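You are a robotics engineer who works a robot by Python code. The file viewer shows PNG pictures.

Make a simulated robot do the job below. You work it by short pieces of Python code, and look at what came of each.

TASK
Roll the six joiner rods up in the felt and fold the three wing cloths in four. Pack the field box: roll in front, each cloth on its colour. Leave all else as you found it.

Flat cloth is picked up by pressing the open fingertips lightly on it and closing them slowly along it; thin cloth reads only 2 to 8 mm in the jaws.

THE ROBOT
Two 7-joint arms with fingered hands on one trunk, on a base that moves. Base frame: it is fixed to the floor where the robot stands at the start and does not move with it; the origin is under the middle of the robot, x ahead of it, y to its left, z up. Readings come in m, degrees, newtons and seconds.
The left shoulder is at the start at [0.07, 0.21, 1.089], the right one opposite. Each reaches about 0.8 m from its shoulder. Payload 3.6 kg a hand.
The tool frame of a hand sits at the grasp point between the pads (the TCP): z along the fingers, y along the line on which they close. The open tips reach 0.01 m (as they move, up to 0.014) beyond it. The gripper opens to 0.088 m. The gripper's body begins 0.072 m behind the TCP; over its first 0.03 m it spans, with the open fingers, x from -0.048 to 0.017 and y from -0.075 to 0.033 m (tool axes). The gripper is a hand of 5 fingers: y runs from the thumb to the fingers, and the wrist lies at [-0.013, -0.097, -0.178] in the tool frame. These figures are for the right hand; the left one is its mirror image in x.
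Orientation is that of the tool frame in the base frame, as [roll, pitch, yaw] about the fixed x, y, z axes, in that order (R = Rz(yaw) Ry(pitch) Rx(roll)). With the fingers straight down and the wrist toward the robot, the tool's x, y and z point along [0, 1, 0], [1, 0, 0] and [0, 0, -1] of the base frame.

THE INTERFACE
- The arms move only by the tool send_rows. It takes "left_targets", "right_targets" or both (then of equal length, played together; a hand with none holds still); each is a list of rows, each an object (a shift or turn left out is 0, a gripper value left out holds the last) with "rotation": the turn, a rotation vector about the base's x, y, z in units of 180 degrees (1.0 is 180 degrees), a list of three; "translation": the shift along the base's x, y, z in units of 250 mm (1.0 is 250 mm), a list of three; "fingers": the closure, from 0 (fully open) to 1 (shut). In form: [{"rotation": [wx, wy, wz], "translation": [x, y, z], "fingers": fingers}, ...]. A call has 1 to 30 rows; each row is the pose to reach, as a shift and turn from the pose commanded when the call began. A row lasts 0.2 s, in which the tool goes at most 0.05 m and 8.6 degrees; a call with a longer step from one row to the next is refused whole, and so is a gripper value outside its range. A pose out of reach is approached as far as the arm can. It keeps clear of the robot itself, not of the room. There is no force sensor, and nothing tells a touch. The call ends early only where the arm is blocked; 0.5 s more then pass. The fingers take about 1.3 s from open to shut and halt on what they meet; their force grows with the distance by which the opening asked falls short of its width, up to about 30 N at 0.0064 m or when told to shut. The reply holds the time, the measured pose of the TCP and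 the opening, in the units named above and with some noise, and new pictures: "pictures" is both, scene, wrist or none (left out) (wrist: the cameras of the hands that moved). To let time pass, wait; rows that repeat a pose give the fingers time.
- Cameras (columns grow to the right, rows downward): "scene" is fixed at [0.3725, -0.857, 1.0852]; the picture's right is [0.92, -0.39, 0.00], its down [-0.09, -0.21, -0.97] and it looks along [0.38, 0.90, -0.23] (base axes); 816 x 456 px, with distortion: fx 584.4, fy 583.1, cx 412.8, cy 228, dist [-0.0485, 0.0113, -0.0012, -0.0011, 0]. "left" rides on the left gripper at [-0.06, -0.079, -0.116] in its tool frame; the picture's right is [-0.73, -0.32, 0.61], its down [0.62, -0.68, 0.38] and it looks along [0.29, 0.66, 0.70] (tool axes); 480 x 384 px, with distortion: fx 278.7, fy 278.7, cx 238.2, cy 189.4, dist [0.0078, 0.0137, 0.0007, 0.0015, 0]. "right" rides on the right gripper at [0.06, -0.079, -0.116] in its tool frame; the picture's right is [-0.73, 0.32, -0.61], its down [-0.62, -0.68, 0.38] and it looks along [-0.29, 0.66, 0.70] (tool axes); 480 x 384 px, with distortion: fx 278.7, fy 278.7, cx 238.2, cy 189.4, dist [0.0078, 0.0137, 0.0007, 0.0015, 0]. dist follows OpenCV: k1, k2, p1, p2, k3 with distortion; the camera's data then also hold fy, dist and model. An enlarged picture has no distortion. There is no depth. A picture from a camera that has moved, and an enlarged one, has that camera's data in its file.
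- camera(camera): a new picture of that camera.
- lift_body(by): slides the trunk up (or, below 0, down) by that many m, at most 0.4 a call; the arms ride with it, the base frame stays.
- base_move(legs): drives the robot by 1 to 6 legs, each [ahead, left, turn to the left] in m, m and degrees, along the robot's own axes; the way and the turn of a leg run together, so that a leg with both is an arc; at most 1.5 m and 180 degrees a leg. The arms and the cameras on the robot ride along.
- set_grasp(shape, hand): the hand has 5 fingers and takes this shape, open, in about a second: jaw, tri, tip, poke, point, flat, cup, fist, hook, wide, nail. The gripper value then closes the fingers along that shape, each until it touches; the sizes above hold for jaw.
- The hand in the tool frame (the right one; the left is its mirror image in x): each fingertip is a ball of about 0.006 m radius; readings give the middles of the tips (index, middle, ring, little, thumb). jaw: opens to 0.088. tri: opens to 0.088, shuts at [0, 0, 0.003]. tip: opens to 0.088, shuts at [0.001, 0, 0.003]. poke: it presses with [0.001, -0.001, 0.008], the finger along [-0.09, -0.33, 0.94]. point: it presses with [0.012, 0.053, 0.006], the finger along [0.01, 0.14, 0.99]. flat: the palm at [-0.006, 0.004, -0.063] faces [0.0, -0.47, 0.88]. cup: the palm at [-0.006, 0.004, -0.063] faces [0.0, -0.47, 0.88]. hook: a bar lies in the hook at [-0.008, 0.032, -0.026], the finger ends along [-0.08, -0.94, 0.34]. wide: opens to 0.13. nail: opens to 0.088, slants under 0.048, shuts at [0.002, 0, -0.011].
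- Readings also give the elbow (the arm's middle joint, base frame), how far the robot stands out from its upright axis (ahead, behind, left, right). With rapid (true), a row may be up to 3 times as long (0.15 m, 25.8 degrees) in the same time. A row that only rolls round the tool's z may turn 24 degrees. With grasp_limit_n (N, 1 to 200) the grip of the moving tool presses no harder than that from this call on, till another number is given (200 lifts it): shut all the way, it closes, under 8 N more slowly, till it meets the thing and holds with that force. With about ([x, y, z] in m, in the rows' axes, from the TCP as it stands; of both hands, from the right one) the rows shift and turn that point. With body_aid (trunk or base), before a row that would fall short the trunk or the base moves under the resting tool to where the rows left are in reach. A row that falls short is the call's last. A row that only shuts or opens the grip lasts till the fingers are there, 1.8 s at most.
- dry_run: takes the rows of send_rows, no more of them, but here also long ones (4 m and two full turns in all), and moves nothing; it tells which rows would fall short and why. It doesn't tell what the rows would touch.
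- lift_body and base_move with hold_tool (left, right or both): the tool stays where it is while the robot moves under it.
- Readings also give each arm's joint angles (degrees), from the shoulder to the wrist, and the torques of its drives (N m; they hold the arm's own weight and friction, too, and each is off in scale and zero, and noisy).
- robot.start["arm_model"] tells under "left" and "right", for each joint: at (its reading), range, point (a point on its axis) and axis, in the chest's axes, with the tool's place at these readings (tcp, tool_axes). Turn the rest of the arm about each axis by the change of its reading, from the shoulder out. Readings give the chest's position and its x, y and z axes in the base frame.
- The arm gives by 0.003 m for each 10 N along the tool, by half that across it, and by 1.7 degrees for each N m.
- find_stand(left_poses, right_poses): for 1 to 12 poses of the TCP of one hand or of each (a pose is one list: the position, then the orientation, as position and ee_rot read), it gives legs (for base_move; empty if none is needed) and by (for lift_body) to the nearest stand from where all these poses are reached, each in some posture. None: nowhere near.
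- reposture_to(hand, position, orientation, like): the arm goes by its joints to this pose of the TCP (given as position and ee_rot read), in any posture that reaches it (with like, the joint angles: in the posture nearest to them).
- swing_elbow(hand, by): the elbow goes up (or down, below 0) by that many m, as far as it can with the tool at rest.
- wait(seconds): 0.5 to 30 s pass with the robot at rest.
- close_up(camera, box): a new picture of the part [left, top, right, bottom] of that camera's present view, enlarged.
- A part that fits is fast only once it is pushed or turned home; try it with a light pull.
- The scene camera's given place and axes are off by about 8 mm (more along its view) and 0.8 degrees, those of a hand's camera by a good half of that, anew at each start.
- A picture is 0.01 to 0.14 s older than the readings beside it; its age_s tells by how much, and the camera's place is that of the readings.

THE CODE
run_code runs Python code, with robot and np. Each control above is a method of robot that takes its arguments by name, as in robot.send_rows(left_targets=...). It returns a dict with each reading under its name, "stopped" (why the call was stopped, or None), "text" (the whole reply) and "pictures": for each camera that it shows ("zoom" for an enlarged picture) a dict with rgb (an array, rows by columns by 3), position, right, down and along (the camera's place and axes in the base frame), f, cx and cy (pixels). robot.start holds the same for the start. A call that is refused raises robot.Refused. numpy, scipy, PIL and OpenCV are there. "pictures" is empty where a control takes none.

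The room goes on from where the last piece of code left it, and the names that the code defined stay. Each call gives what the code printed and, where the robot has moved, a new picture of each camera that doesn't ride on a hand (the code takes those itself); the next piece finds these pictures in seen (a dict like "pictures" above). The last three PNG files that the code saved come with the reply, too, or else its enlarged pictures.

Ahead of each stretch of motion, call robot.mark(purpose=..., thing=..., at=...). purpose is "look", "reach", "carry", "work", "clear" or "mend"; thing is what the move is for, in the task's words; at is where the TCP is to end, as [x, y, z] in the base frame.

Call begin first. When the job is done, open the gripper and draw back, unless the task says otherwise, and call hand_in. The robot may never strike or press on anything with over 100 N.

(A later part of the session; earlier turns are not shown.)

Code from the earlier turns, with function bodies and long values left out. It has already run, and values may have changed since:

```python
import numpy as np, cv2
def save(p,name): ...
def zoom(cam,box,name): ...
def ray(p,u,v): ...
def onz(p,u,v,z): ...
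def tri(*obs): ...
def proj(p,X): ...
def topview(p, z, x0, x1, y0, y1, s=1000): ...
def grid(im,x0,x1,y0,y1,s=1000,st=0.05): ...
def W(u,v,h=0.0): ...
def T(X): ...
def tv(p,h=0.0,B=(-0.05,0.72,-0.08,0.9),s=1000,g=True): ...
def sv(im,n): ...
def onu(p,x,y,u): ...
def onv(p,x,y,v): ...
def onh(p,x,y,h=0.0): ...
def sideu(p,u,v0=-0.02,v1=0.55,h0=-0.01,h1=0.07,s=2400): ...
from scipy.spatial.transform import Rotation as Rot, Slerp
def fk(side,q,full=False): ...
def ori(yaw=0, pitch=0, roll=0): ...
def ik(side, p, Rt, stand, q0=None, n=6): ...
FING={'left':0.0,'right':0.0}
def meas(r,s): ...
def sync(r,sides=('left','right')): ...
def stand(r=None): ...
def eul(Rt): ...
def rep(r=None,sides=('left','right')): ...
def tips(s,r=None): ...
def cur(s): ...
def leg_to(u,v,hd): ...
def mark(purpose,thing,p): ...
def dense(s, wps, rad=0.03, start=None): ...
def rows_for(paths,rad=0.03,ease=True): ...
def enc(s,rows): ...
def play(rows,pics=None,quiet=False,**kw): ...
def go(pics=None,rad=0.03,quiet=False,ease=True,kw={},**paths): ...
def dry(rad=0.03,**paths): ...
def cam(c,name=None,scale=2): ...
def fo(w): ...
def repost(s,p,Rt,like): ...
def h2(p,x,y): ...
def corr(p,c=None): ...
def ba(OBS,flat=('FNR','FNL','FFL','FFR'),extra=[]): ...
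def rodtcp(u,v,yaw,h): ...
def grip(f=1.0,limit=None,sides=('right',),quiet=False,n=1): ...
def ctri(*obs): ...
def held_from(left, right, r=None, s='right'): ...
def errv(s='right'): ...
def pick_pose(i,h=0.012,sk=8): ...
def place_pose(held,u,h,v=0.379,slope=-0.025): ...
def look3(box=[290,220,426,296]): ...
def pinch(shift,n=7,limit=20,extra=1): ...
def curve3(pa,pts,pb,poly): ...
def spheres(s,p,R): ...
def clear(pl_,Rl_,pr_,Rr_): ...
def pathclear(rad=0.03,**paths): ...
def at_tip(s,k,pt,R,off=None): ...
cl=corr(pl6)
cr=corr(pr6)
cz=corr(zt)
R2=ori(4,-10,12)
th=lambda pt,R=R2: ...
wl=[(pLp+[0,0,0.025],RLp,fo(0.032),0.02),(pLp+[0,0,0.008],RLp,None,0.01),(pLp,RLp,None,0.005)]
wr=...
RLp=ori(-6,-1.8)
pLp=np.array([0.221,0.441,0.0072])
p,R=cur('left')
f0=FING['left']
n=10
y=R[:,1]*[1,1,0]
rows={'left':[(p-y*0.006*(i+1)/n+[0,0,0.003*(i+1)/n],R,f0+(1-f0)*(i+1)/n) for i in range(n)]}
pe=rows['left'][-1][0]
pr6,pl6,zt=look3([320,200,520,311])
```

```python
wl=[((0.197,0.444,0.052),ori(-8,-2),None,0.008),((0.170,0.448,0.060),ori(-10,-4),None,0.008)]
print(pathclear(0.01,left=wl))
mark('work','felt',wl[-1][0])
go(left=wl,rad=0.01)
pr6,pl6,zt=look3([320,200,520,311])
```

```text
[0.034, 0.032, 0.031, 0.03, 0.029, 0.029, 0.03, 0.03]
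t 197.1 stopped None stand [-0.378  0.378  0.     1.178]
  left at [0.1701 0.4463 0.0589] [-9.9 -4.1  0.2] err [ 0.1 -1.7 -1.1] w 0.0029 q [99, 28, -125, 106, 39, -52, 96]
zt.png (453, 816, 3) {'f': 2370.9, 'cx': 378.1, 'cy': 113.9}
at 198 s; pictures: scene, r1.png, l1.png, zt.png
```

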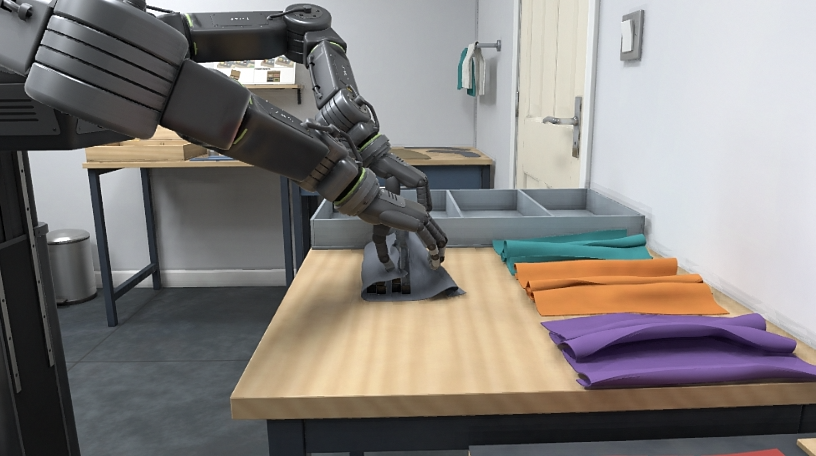

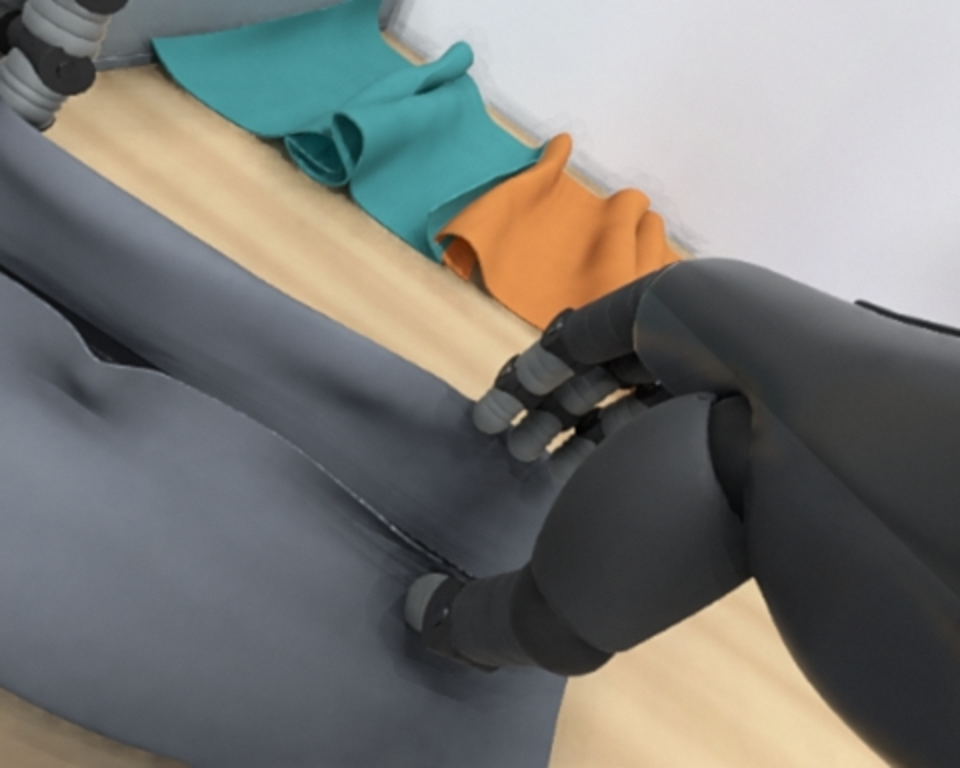

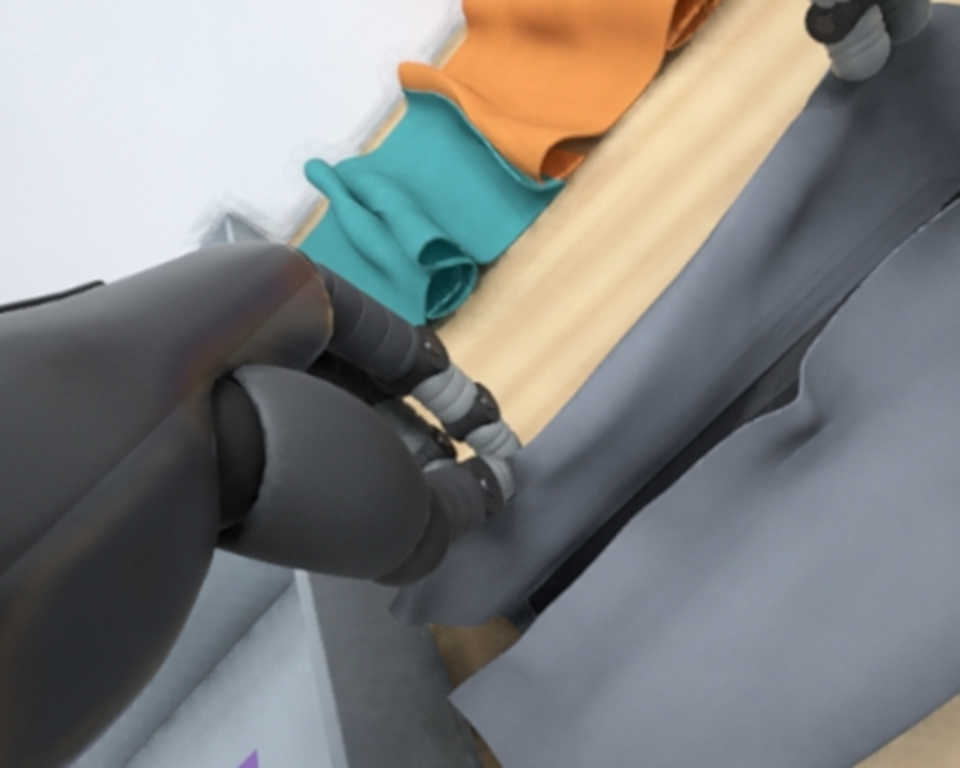

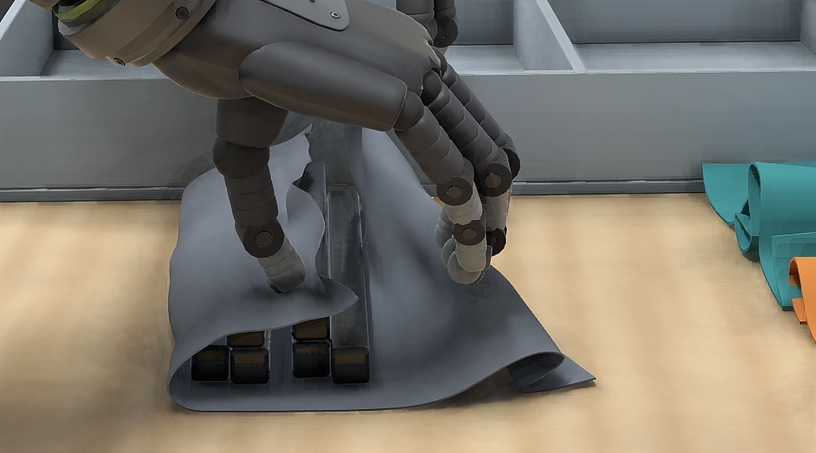

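```python
pR,RR_=cur('right'); y=RR_[:,1]
wl=[((0.156,0.449,0.064),ori(-10,-8),None,0.007),((0.132,0.451,0.058),ori(-10,-14),None,0.007),((0.116,0.452,0.043),ori(-10,-20),None,0.007)]
wr=[(pR+y*0.016,None,fo(0.076),0.007),(None,None,None),(None,None,None)]
print(pathclear(0.01,left=wl,right=wr))
mark('work','felt',wl[-1][0])
go(left=wl,right=wr,rad=0.01); print(tips('right'))
pr6,pl6,zt=look3([320,200,520,311])
```

```text
[0.03, 0.032, 0.037, 0.042, 0.047, 0.054, 0.06, 0.068, 0.075, 0.079]
t 199.9 stopped None stand [-0.378  0.378  0.     1.178]
  left at [0.1154 0.4514 0.0429] [ -9.8 -20.1  -0.2] err [-0.6 -0.6 -0.1] w 0.0029 q [89, 34, -126, 122, 4, -71, 114]
  right at [0.1839 0.295  0.044 ] [  3.9 -10.   12.1] err [-2.6  2.3 -0.3] w 0.0768 q [76, 40, -103, 106, 24, -51, 94]
[[0.2273 0.3041 0.0489]
 [0.2286 0.2895 0.0478]
 [0.2295 0.2737 0.0463]
 [0.2286 0.2601 0.058 ]
 [0.1398 0.2926 0.0329]]
zt.png (453, 816, 3) {'f': 2370.9, 'cx': 378.1, 'cy': 113.9}
at 200 s; pictures: scene, r1.png, l1.png, zt.png
```

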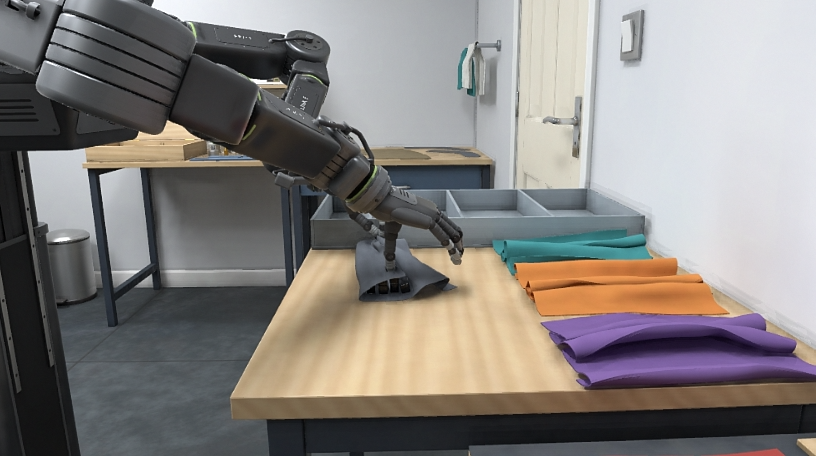

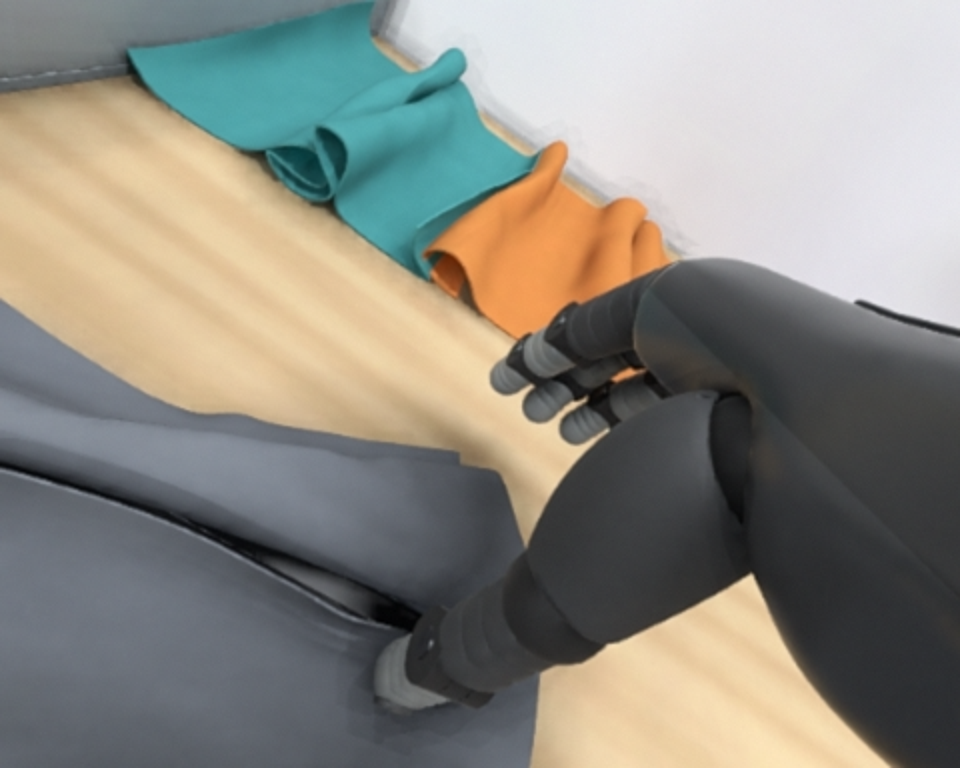

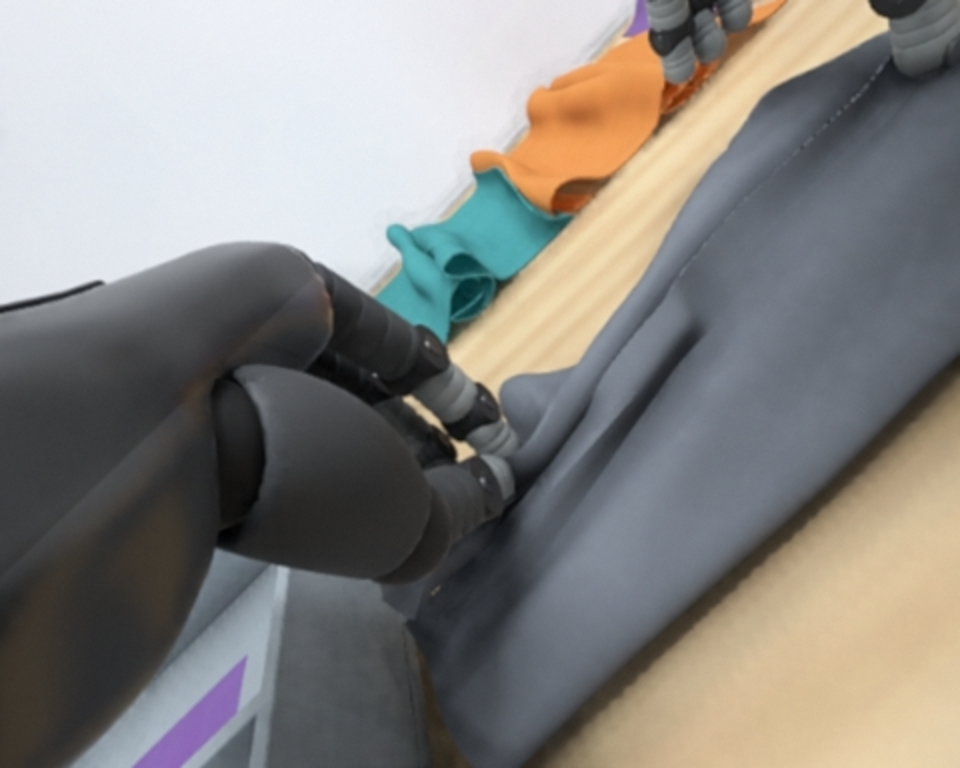

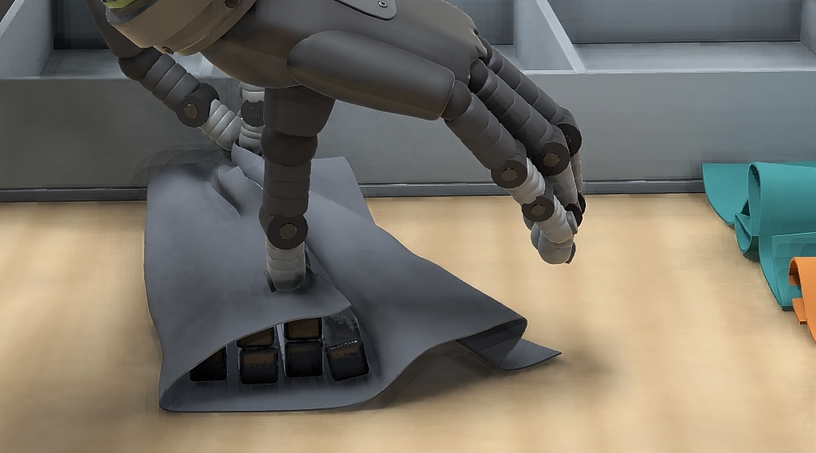

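```python
def x2(l): return (np.array(l,float)+0.25)*2
for o in curve3(pr6,[(0,300),(60,340),(130,383),(195,413)],zt,x2([(345,157),(360,192),(374,224),(390,240)])): print('edge',o)
print('corner',ctri((zt,561,353),h2(pr6,460,452)),'crest end',ctri((zt,526,322),h2(pr6,500,472)), 'lobe',ctri((zt,345,157),h2(pl6,503,385)))
cz=corr(zt);print('pile',onv(cz,192,378,0.275),onv(cz,370,372,0.275),'fold',onv(cz,160,400,0.247),onv(cz,147,190,0.49))
```

```text
edge (array([0.1697, 0.4237, 0.019 ]), np.float64(0.1))
edge (array([0.1698, 0.4069, 0.0179]), np.float64(4.7))
edge (array([0.1673, 0.3846, 0.0225]), np.float64(11.9))
edge (array([0.1669, 0.3662, 0.0275]), np.float64(12.6))
corner (array([0.2325, 0.297 , 0.0025]), [0.0009, 0.0009]) crest end (array([0.2195, 0.284 , 0.0181]), [0.0006, 0.0006]) lobe (array([0.1608, 0.4345, 0.0393]), [0.0005, 0.0005])
pile [0.1081 0.275  0.0033] [0.1673 0.275  0.0047] fold [0.0995 0.247  0.0058] [0.0778 0.49   0.0115]
at 200 s; pictures: none, as the robot has not moved
```

```python
pR,RR_=cur('right')
Rs=ori(5,28,6)
wr=[(pR+[0.006,0,0.025],ori(4,-2,10),None,0.015),((0.205,0.345,0.075),ori(5,18,8),fo(0.064),0.025),((0.205,0.368,0.048),Rs,fo(0.06),0.02)]
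print(pathclear(0.015,right=wr)); dry(0.015,right=wr)
mark('reach','felt',(0.19,0.37,0.035))
go(right=wr,rad=0.015); print(tips('right'))
pr6,pl6,zt=look3([320,200,520,311])
```

```text
[0.086, 0.101, 0.099, 0.094, 0.09, 0.079, 0.075]
7 rows: every row is in reach
right fingertips at the last pose, as now bent (base frame): [[0.767, -0.099, 0.845], [0.763, -0.113, 0.845], [0.759, -0.127, 0.846], [0.761, -0.141, 0.857], [0.691, -0.081, 0.887]]
t 201.9 stopped None stand [-0.378  0.378  0.     1.179]
  right at [0.2033 0.3689 0.0483] [ 5.2 28.1  6. ] err [-1.7  0.9  0.3] w 0.0622 q [83, 11, -100, 60, 86, -67, 50]
[[0.2335 0.3768 0.0302]
 [0.2345 0.3628 0.0276]
 [0.2363 0.3488 0.0288]
 [0.2439 0.3356 0.0372]
 [0.1705 0.3658 0.0619]]
zt.png (453, 816, 3) {'f': 2370.9, 'cx': 378.1, 'cy': 113.9}
at 202 s; pictures: scene, r1.png, l1.png, zt.png
```

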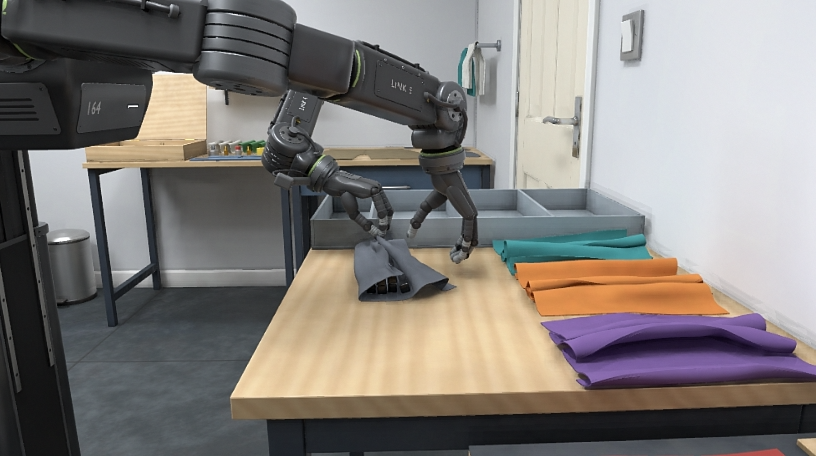

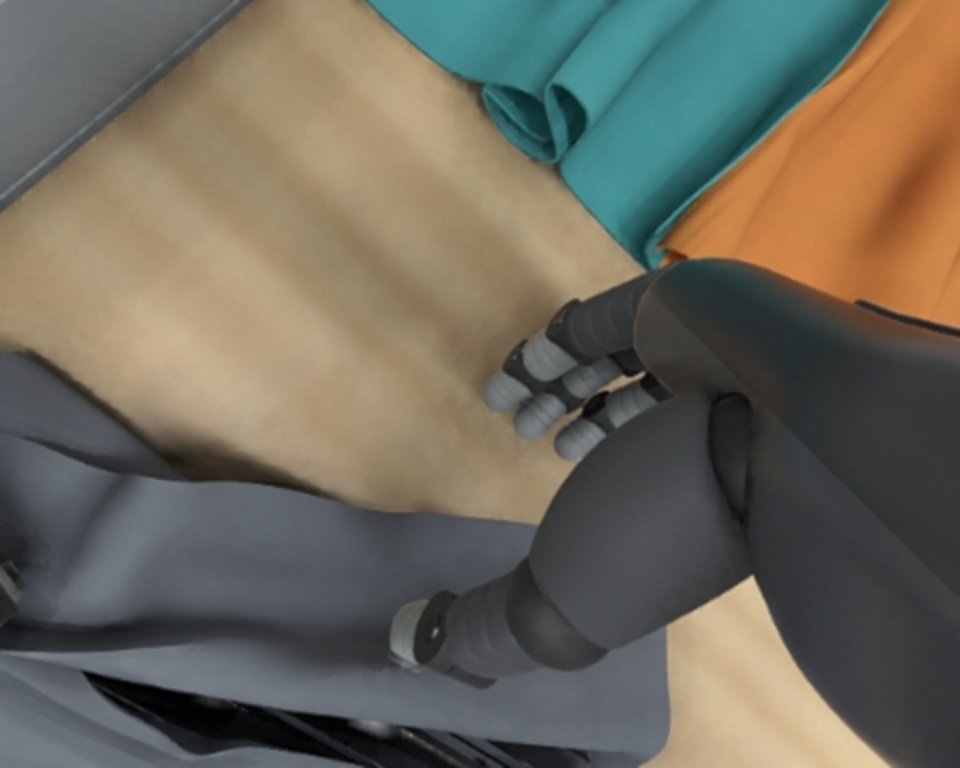

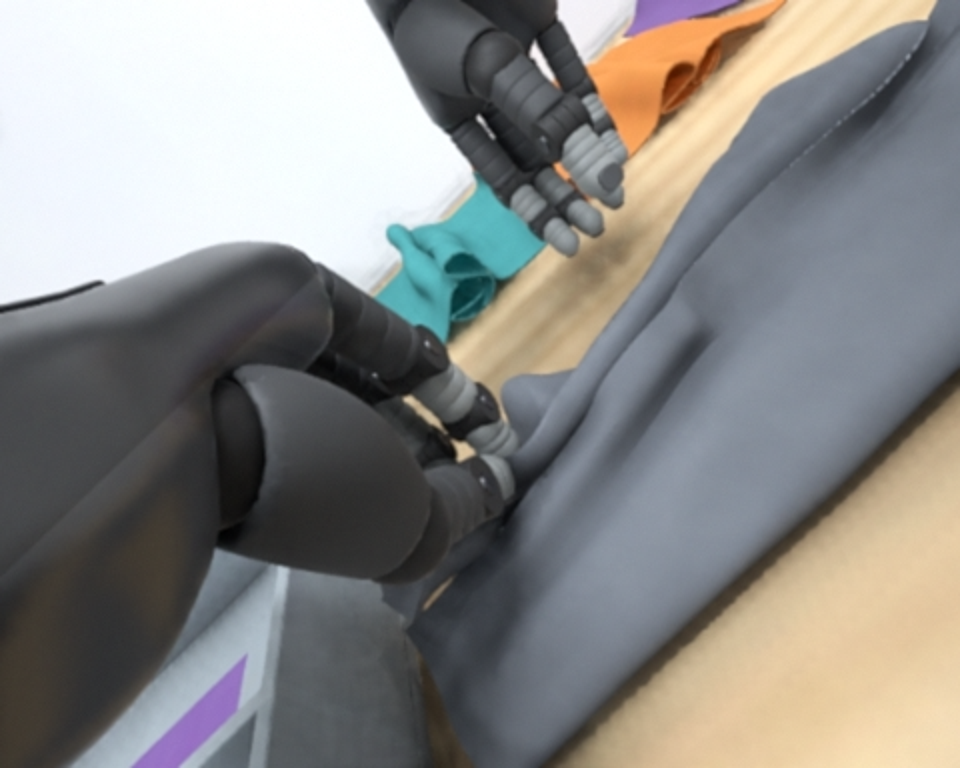

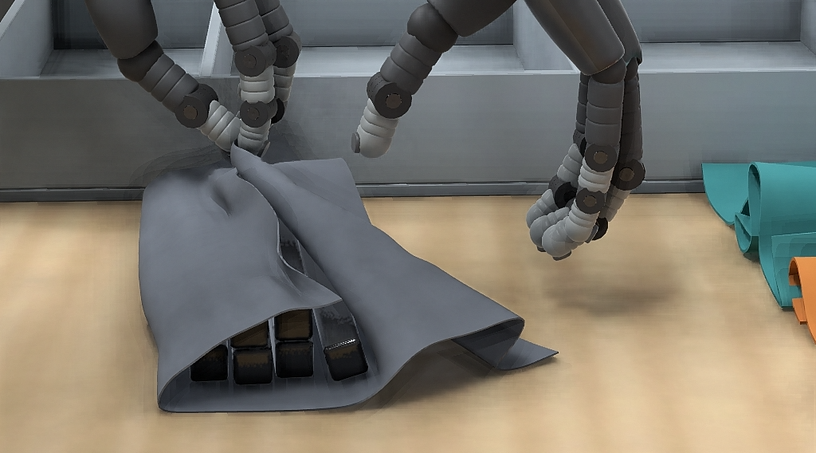

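```python
for o in curve3(pr6,[(0,432),(70,457),(130,472),(185,481),(240,483),(300,492),(350,508),(440,514),(530,523)],zt,x2([(300,160),(345,158),(360,192),(372,224),(410,252),(450,275),(490,300),(524,320)])): print('edge',o)
cr=corr(pr6); print('roll far side',[onh(cr,x/2,y/2,0.012) for x,y in((22,352),(100,410),(170,467))])
sv(tv(cr,0.02,(0.05,0.3,0.2,0.55),2400),'a.png')
```

```text
edge (array([0.147 , 0.4665, 0.0298]), np.float64(0.3))
edge (array([0.1519, 0.4509, 0.0339]), np.float64(0.2))
edge (array([0.1574, 0.4384, 0.0371]), np.float64(0.5))
edge (array([0.1625, 0.4279, 0.0354]), np.float64(0.1))
edge (array([0.1681, 0.4177, 0.0235]), np.float64(0.0))
edge (array([0.175 , 0.4032, 0.0167]), np.float64(0.4))
edge (array([0.1799, 0.3887, 0.0165]), np.float64(0.0))
edge (array([0.195 , 0.3643, 0.0131]), np.float64(0.1))
edge (array([0.2115, 0.3359, 0.0099]), np.float64(0.5))
roll far side [array([0.1607, 0.4826, 0.012 ]), array([0.1603, 0.4588, 0.012 ]), array([0.1591, 0.4351, 0.012 ])]
at 202 s; pictures: a.png
```

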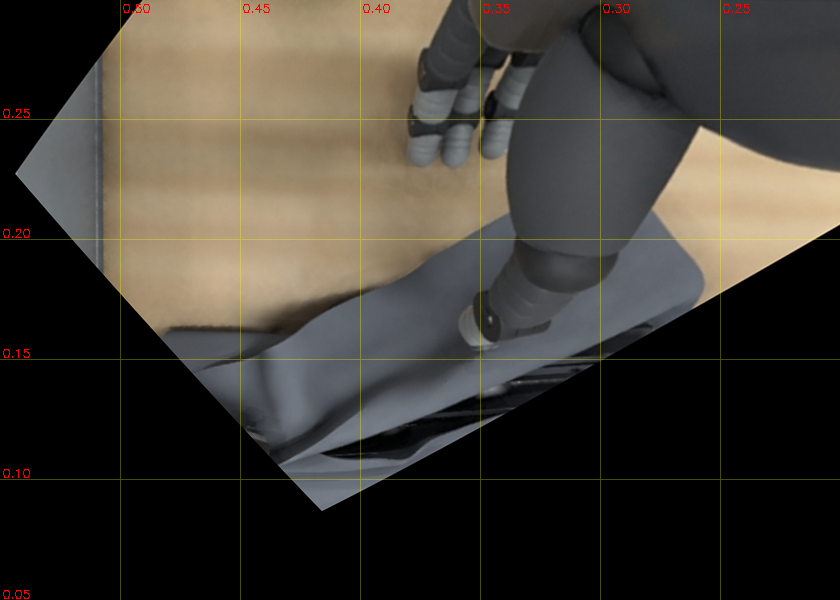

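```python
Rs=ori(24,28,7)
mf=lambda pt,R=Rs: at_tip('right',1,pt,R)
wr=[(mf((0.219,0.376,0.014)),Rs,None,0.012),(mf((0.211,0.372,0.008)),Rs,None,0.006),(mf((0.180,0.358,0.008)),Rs,None,0.008),(mf((0.172,0.352,0.036)),Rs,None,0.008)]
print(pathclear(0.005,right=wr)); dry(0.005,right=wr)
mark('reach','felt',wr[-1][0])
go(right=wr,rad=0.005); print(tips('right'))
pr6,pl6,zt=look3([320,200,520,311])
```

```text
[0.069, 0.06, 0.053, 0.05, 0.048, 0.047, 0.048, 0.049, 0.052, 0.058, 0.065, 0.072, 0.075]
13 rows: every row is in reach
right fingertips at the last pose, as now bent (base frame): [[0.693, -0.081, 0.859], [0.693, -0.095, 0.857], [0.695, -0.11, 0.858], [0.701, -0.124, 0.865], [0.63, -0.089, 0.892]]
t 205.4 stopped None stand [-0.378  0.378  0.     1.181]
  right at [0.1401 0.3489 0.0564] [24.2 27.8  7.1] err [-0.6  1.1 -0.4] w 0.0587 q [85, 21, -102, 82, 86, -65, 42]
[[0.1661 0.3662 0.0386]
 [0.1717 0.3528 0.0365]
 [0.1776 0.3395 0.0372]
 [0.1879 0.3302 0.0455]
 [0.1091 0.3354 0.0717]]
zt.png (453, 816, 3) {'f': 2370.9, 'cx': 378.1, 'cy': 113.9}
at 205 s; pictures: scene, r1.png, l1.png, zt.png
```

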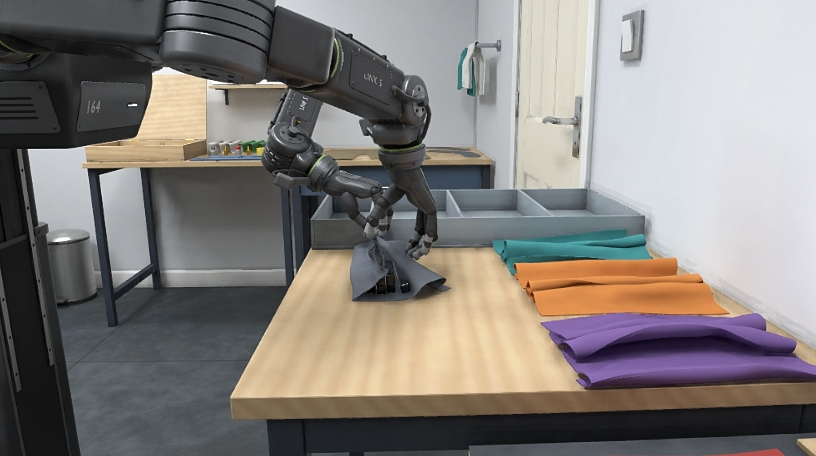

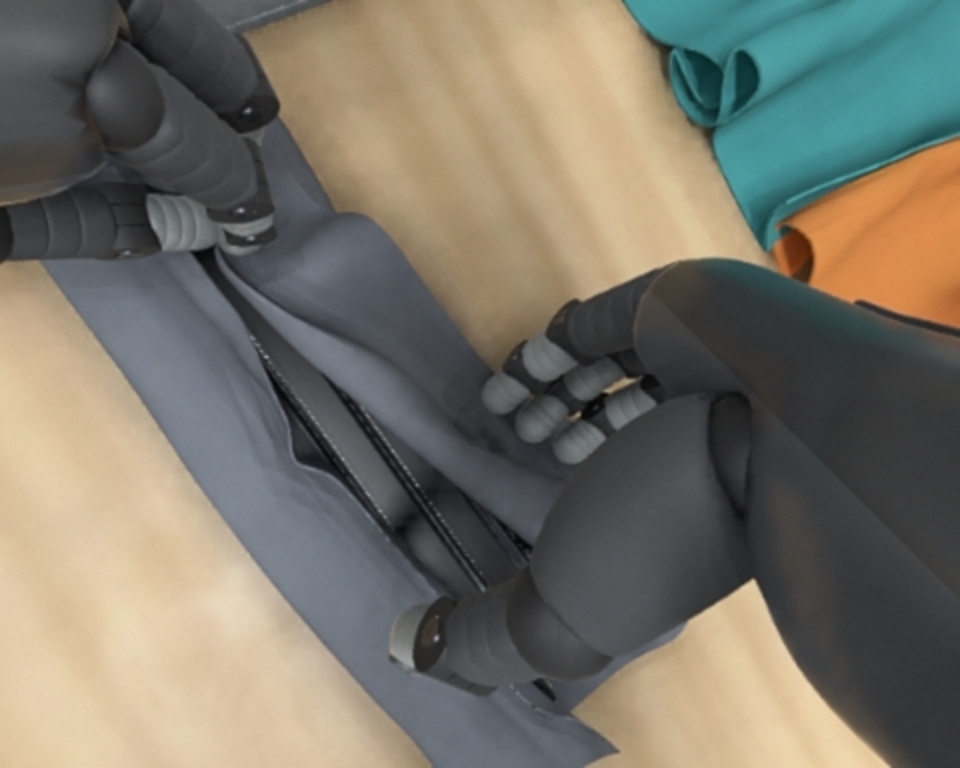

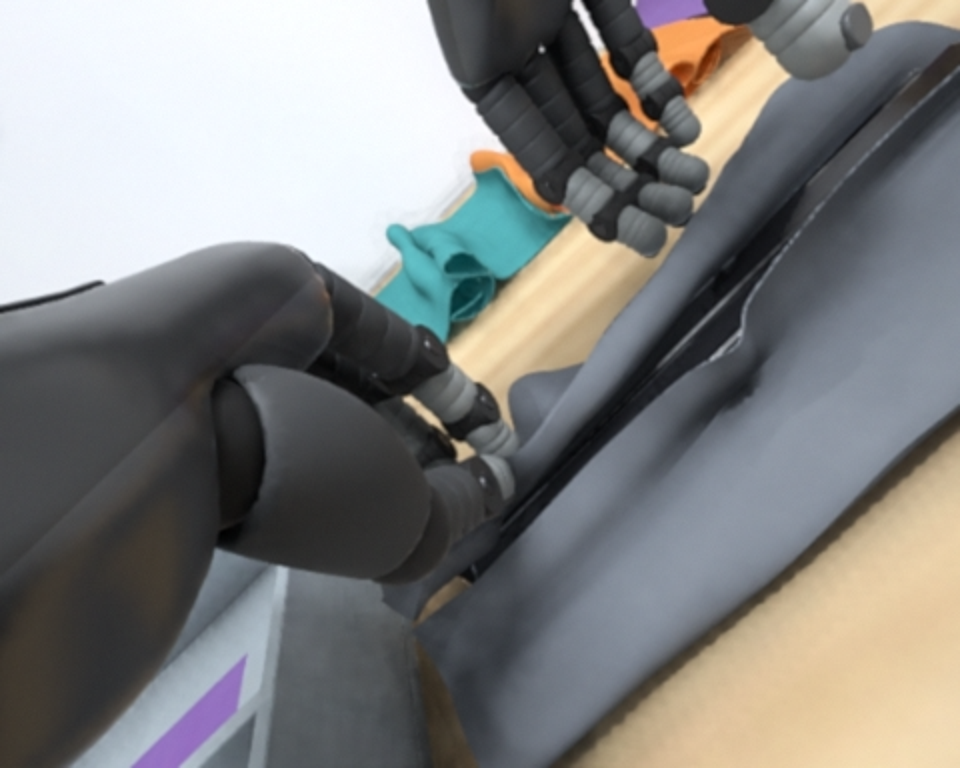

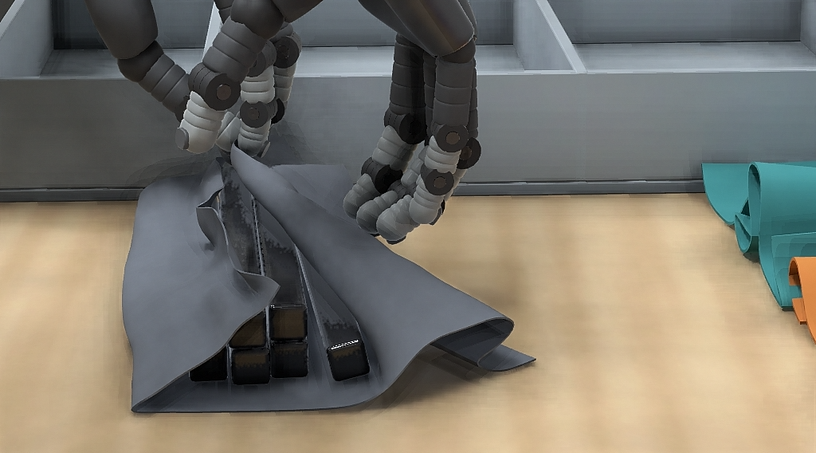

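```python
print('kink',ctri(h2(pr6,297,460),h2(pl6,742,335),(zt,198,209)),'corner',ctri(h2(pr6,618,750),(zt,280,287)))
for o in curve3(pr6,[(255,345),(285,420),(340,490),(400,550),(440,595),(500,670),(560,715)],pl6,[(470,575),(560,475),(640,410),(700,365),(742,335),(755,280),(800,228),(850,160),(910,105),(960,65),(1010,20)]): print(o)
cr=corr(pr6)
print('top rods',[onh(cr,x/2,y/2,0.0255) for x,y in((250,335),(385,520),(345,395),(485,585))])
```

```text
kink (array([0.1057, 0.3824, 0.033 ]), [0.0017, 0.0016, 0.0009]) corner (array([0.1386, 0.2581, 0.0398]), [0.0003, 0.0003])
(array([0.1132, 0.4179, 0.0324]), np.float64(0.2))
(array([0.1091, 0.3954, 0.0336]), np.float64(0.4))
(array([0.1114, 0.3707, 0.0376]), np.float64(0.1))
(array([0.1163, 0.3471, 0.0385]), np.float64(0.3))
(array([0.1189, 0.3302, 0.0402]), np.float64(0.4))
(array([0.1221, 0.2995, 0.0362]), np.float64(0.3))
(array([0.1302, 0.2754, 0.0347]), np.float64(18.1))
top rods [array([0.1136, 0.4221, 0.0255]), array([0.1177, 0.3538, 0.0255]), array([0.1276, 0.3927, 0.0255]), array([0.1329, 0.3181, 0.0255])]
at 205 s; pictures: none, as the robot has not moved
```

```python
Rn=ori(4,8,6)
pR,RR_=cur('right')
ofs=np.array([-0.009,0.027,0.0037])
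mf=lambda pt,R=Rn: at_tip('right',1,pt,R,ofs)
wr=[(pR+[-0.012,0,0.022],ori(18,20,8),fo(0.05),0.015),(mf((0.132,0.352,0.058)),Rn,fo(0.042),0.015),(mf((0.124,0.354,0.0345)),Rn,None,0.008)]
wl=[((0.125,0.452,0.052),ori(-10,-20,-6),None,0.01),((0.150,0.452,0.060),ori(-14,-18,-10),None,0.01),((0.172,0.452,0.052),ori(-14,-18,-10),None,0.01)]
print(pathclear(0.01,left=wl,right=wr))
mark('mend','felt',wr[-1][0])
go(left=wl,right=wr,rad=0.01); print(tips('right'))
pr6,pl6,zt=look3([300,200,500,311])
```

```text
[0.075, 0.075, 0.06, 0.035, 0.013, 0.005, 0.001, -0.002, -0.002]
t 207.8 stopped None stand [-0.378  0.378  0.     1.18 ]
  left at [0.1715 0.4519 0.0513] [-13.9 -18.3  -9.9] err [-0.5 -0.1 -0.7] w 0.0021 q [90, 38, -124, 110, 5, -43, 113]
  right at [0.0961 0.3626 0.042 ] [4.1 8.  5.9] err [-1.3  1.9 -0.8] w 0.0426 q [84, 27, -107, 110, 47, -67, 95]
[[0.1219 0.3698 0.0357]
 [0.1235 0.3546 0.0345]
 [0.1256 0.3424 0.0359]
 [0.128  0.3276 0.0438]
 [0.0675 0.3605 0.0432]]
zt.png (453, 816, 3) {'f': 2370.9, 'cx': 459.8, 'cy': 113.9}
at 208 s; pictures: scene, r1.png, l1.png, zt.png
```

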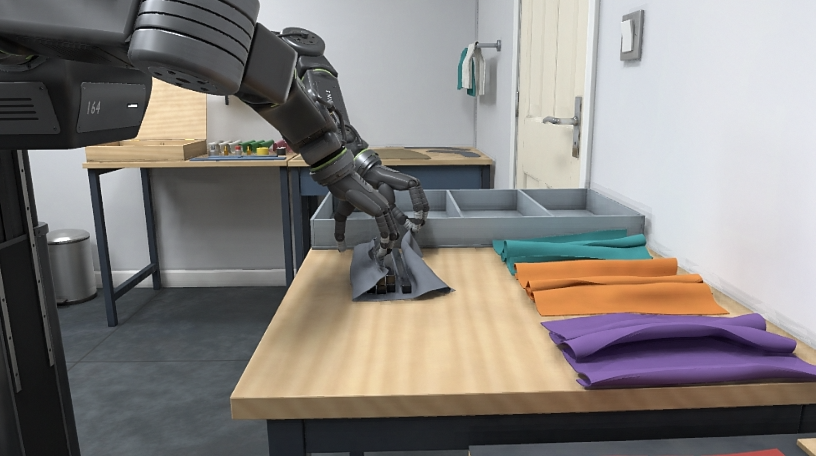

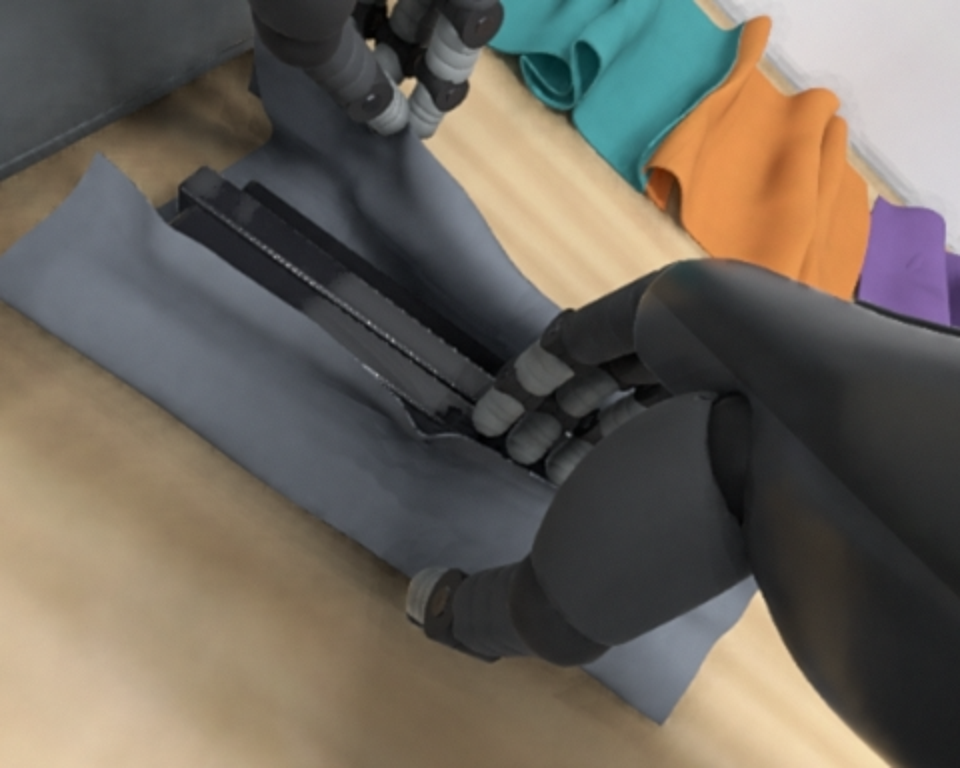

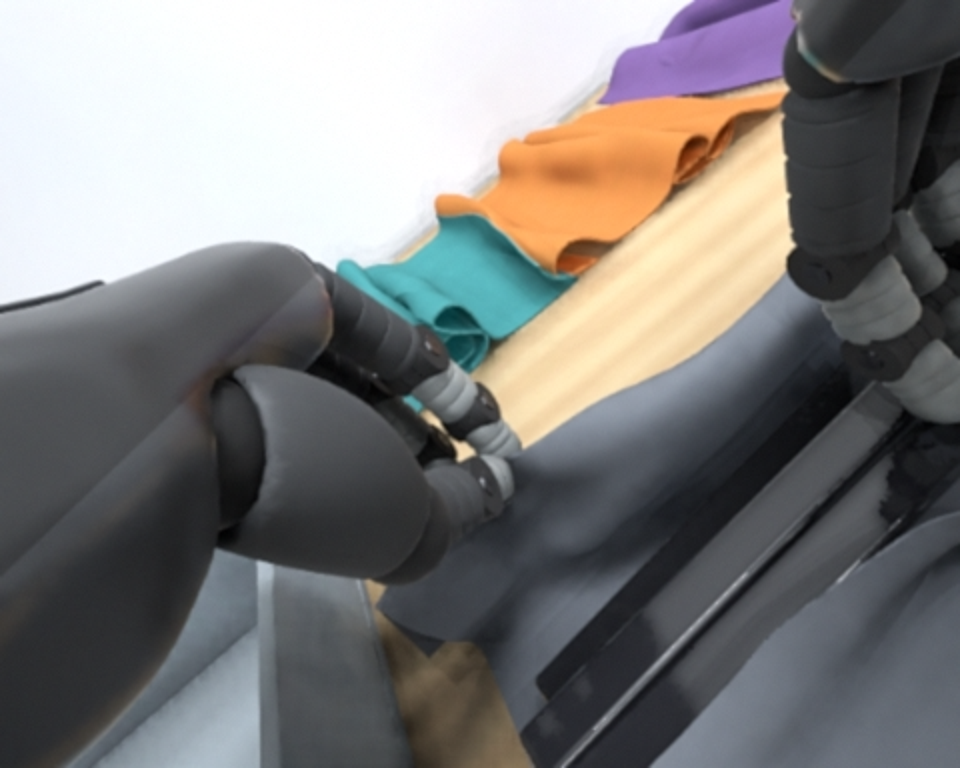

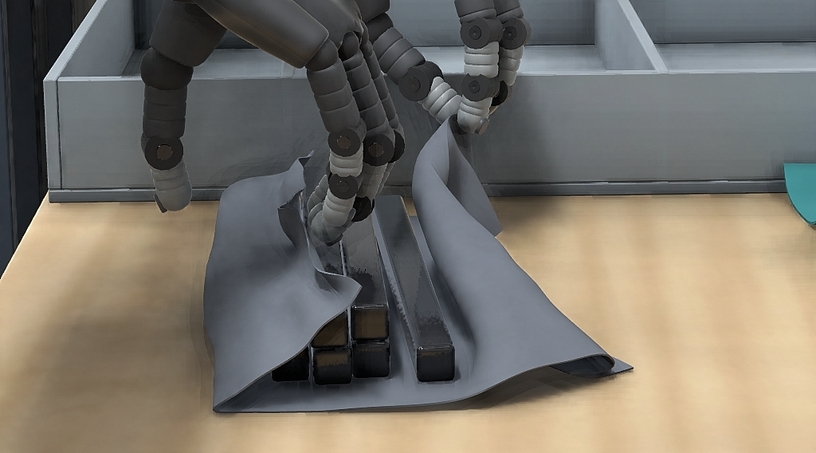

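```python
pr,pl,pz=look3([200,200,620,440])
print(T(cur('left')[0]),T(cur('right')[0]))
```

```text
zt.png (453, 816, 3) {'f': 1084.7, 'cx': 412.6, 'cy': 52.3}
[-0.517   0.6678 -0.769 ] [-0.5523  0.5553 -0.7782]
at 208 s; pictures: r1.png, l1.png, zt.png
```

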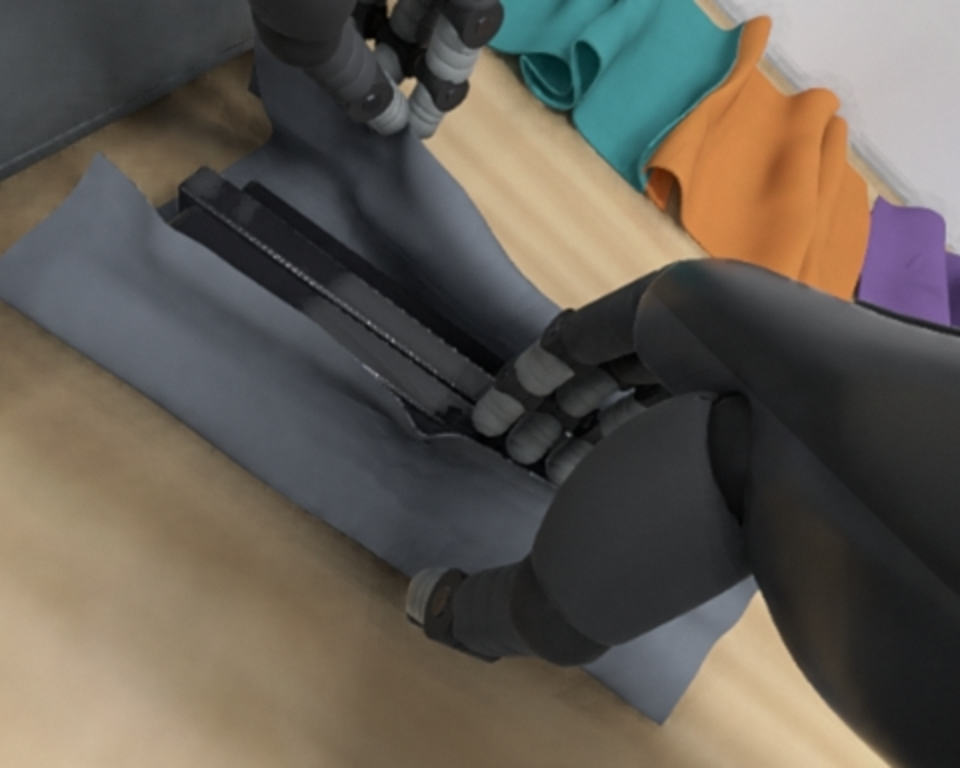

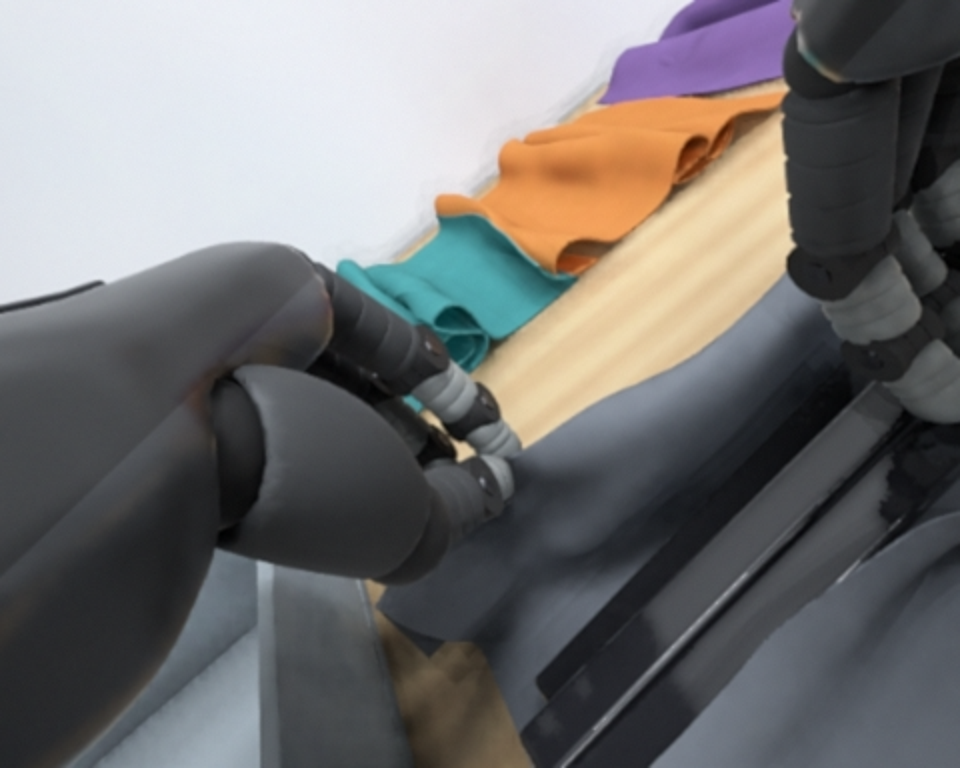

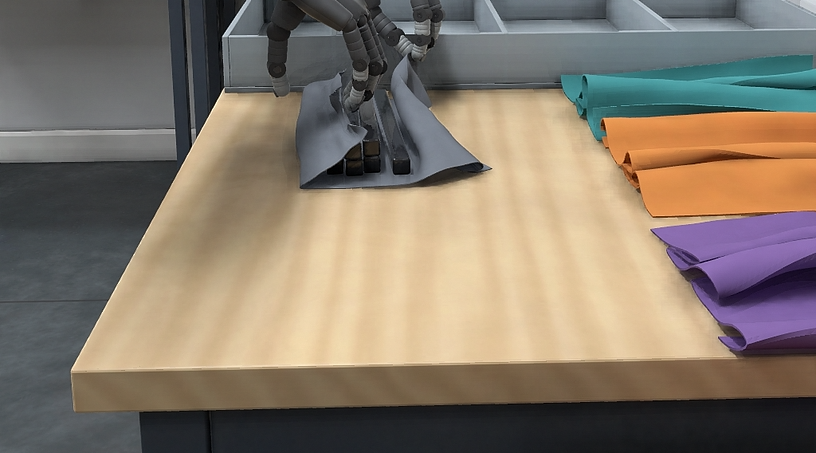

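```python
print(cur('left')[0],cur('right')[0],FING)
print(tips('right')); print(tips('left'))
z=zoom('scene',[330,215,430,300],'zt.png')
z2=zoom('right',[140,130,340,290],'zr.png')
```

```text
[0.172 0.452 0.052] [0.0974 0.3607 0.0428] {'left': 1.0, 'right': 0.5227272727272727}
[[0.1219 0.3698 0.0357]
 [0.1235 0.3546 0.0345]
 [0.1256 0.3424 0.0359]
 [0.128  0.3276 0.0438]
 [0.0675 0.3605 0.0432]]
[[0.1794 0.442  0.0521]
 [0.18   0.4599 0.0492]
 [0.1804 0.4721 0.0488]
 [0.1843 0.4871 0.0562]
 [0.1725 0.449  0.0525]]
zt.png (453, 816, 3) {'f': 3100.6, 'cx': 582.3, 'cy': 68.9}
zr.png (384, 480, 3) {'f': 669.7, 'cx': 236.0, 'cy': 142.6}
at 208 s; pictures: zt.png, zr.png
```

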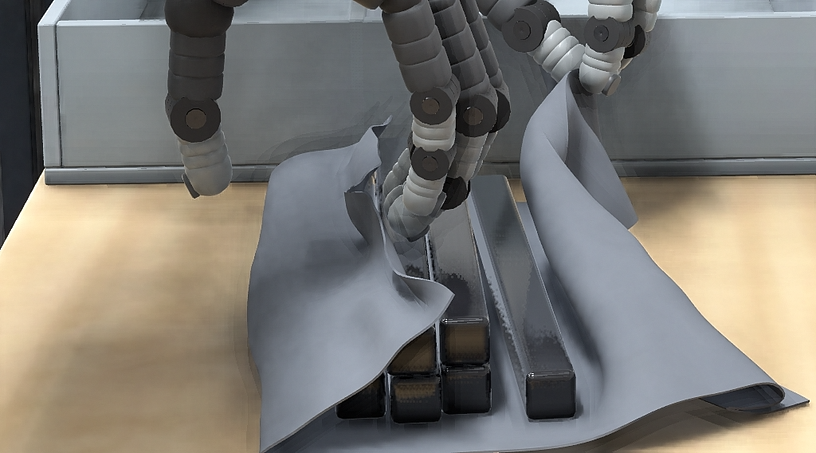

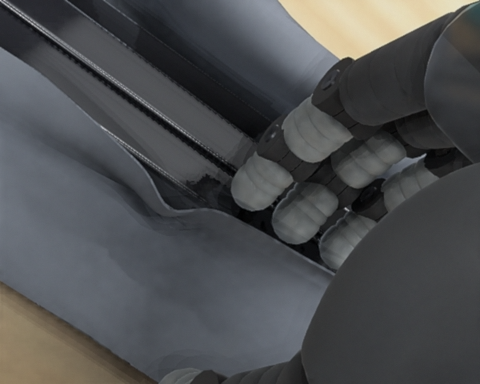

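```python
mark('reach','near edge of the felt',(0.091,0.359,0.030))
p0,R0_=cur('right'); f0=FING['right']
R1=ori(4,4,6)
rows=[]
sl=Slerp([0,1],Rot.from_matrix([R0_,R1]))
N=6
for i in range(N):
    a=(i+1)/N
    p=np.array([p0[0]+(0.091-p0[0])*a, p0[1]-0.002*a, p0[2]+(0.030-p0[2])*a**1.2])
    rows.append((p,sl(a).as_matrix(),f0+(1-f0)*a))
rows.append(rows[-1])
print([clear(*cur('left'),r[0],r[1])[0] for r in rows])
play({'right':rows},grasp_limit_n=20)
print(tips('right'))
pr,pl,pz=look3([330,215,430,300])
```

```text
[np.float64(-0.003), np.float64(-0.003), np.float64(-0.003), np.float64(-0.003), np.float64(-0.002), np.float64(-0.002), np.float64(-0.002)]
t 209.7 stopped None stand [-0.378  0.378  0.     1.18 ]
  right at [0.0904 0.3601 0.0293] [4.1 4.3 5.9] err [-0.6  1.4 -0.7] w 0.0 q [82, 28, -109, 113, 39, -68, 99]
[[0.0917 0.3655 0.0271]
 [0.0897 0.3506 0.0252]
 [0.09   0.3355 0.0263]
 [0.094  0.3234 0.0352]
 [0.0843 0.3601 0.0262]]
zt.png (453, 816, 3) {'f': 3100.6, 'cx': 582.3, 'cy': 68.9}
at 212 s; pictures: scene, r1.png, l1.png, zt.png
```

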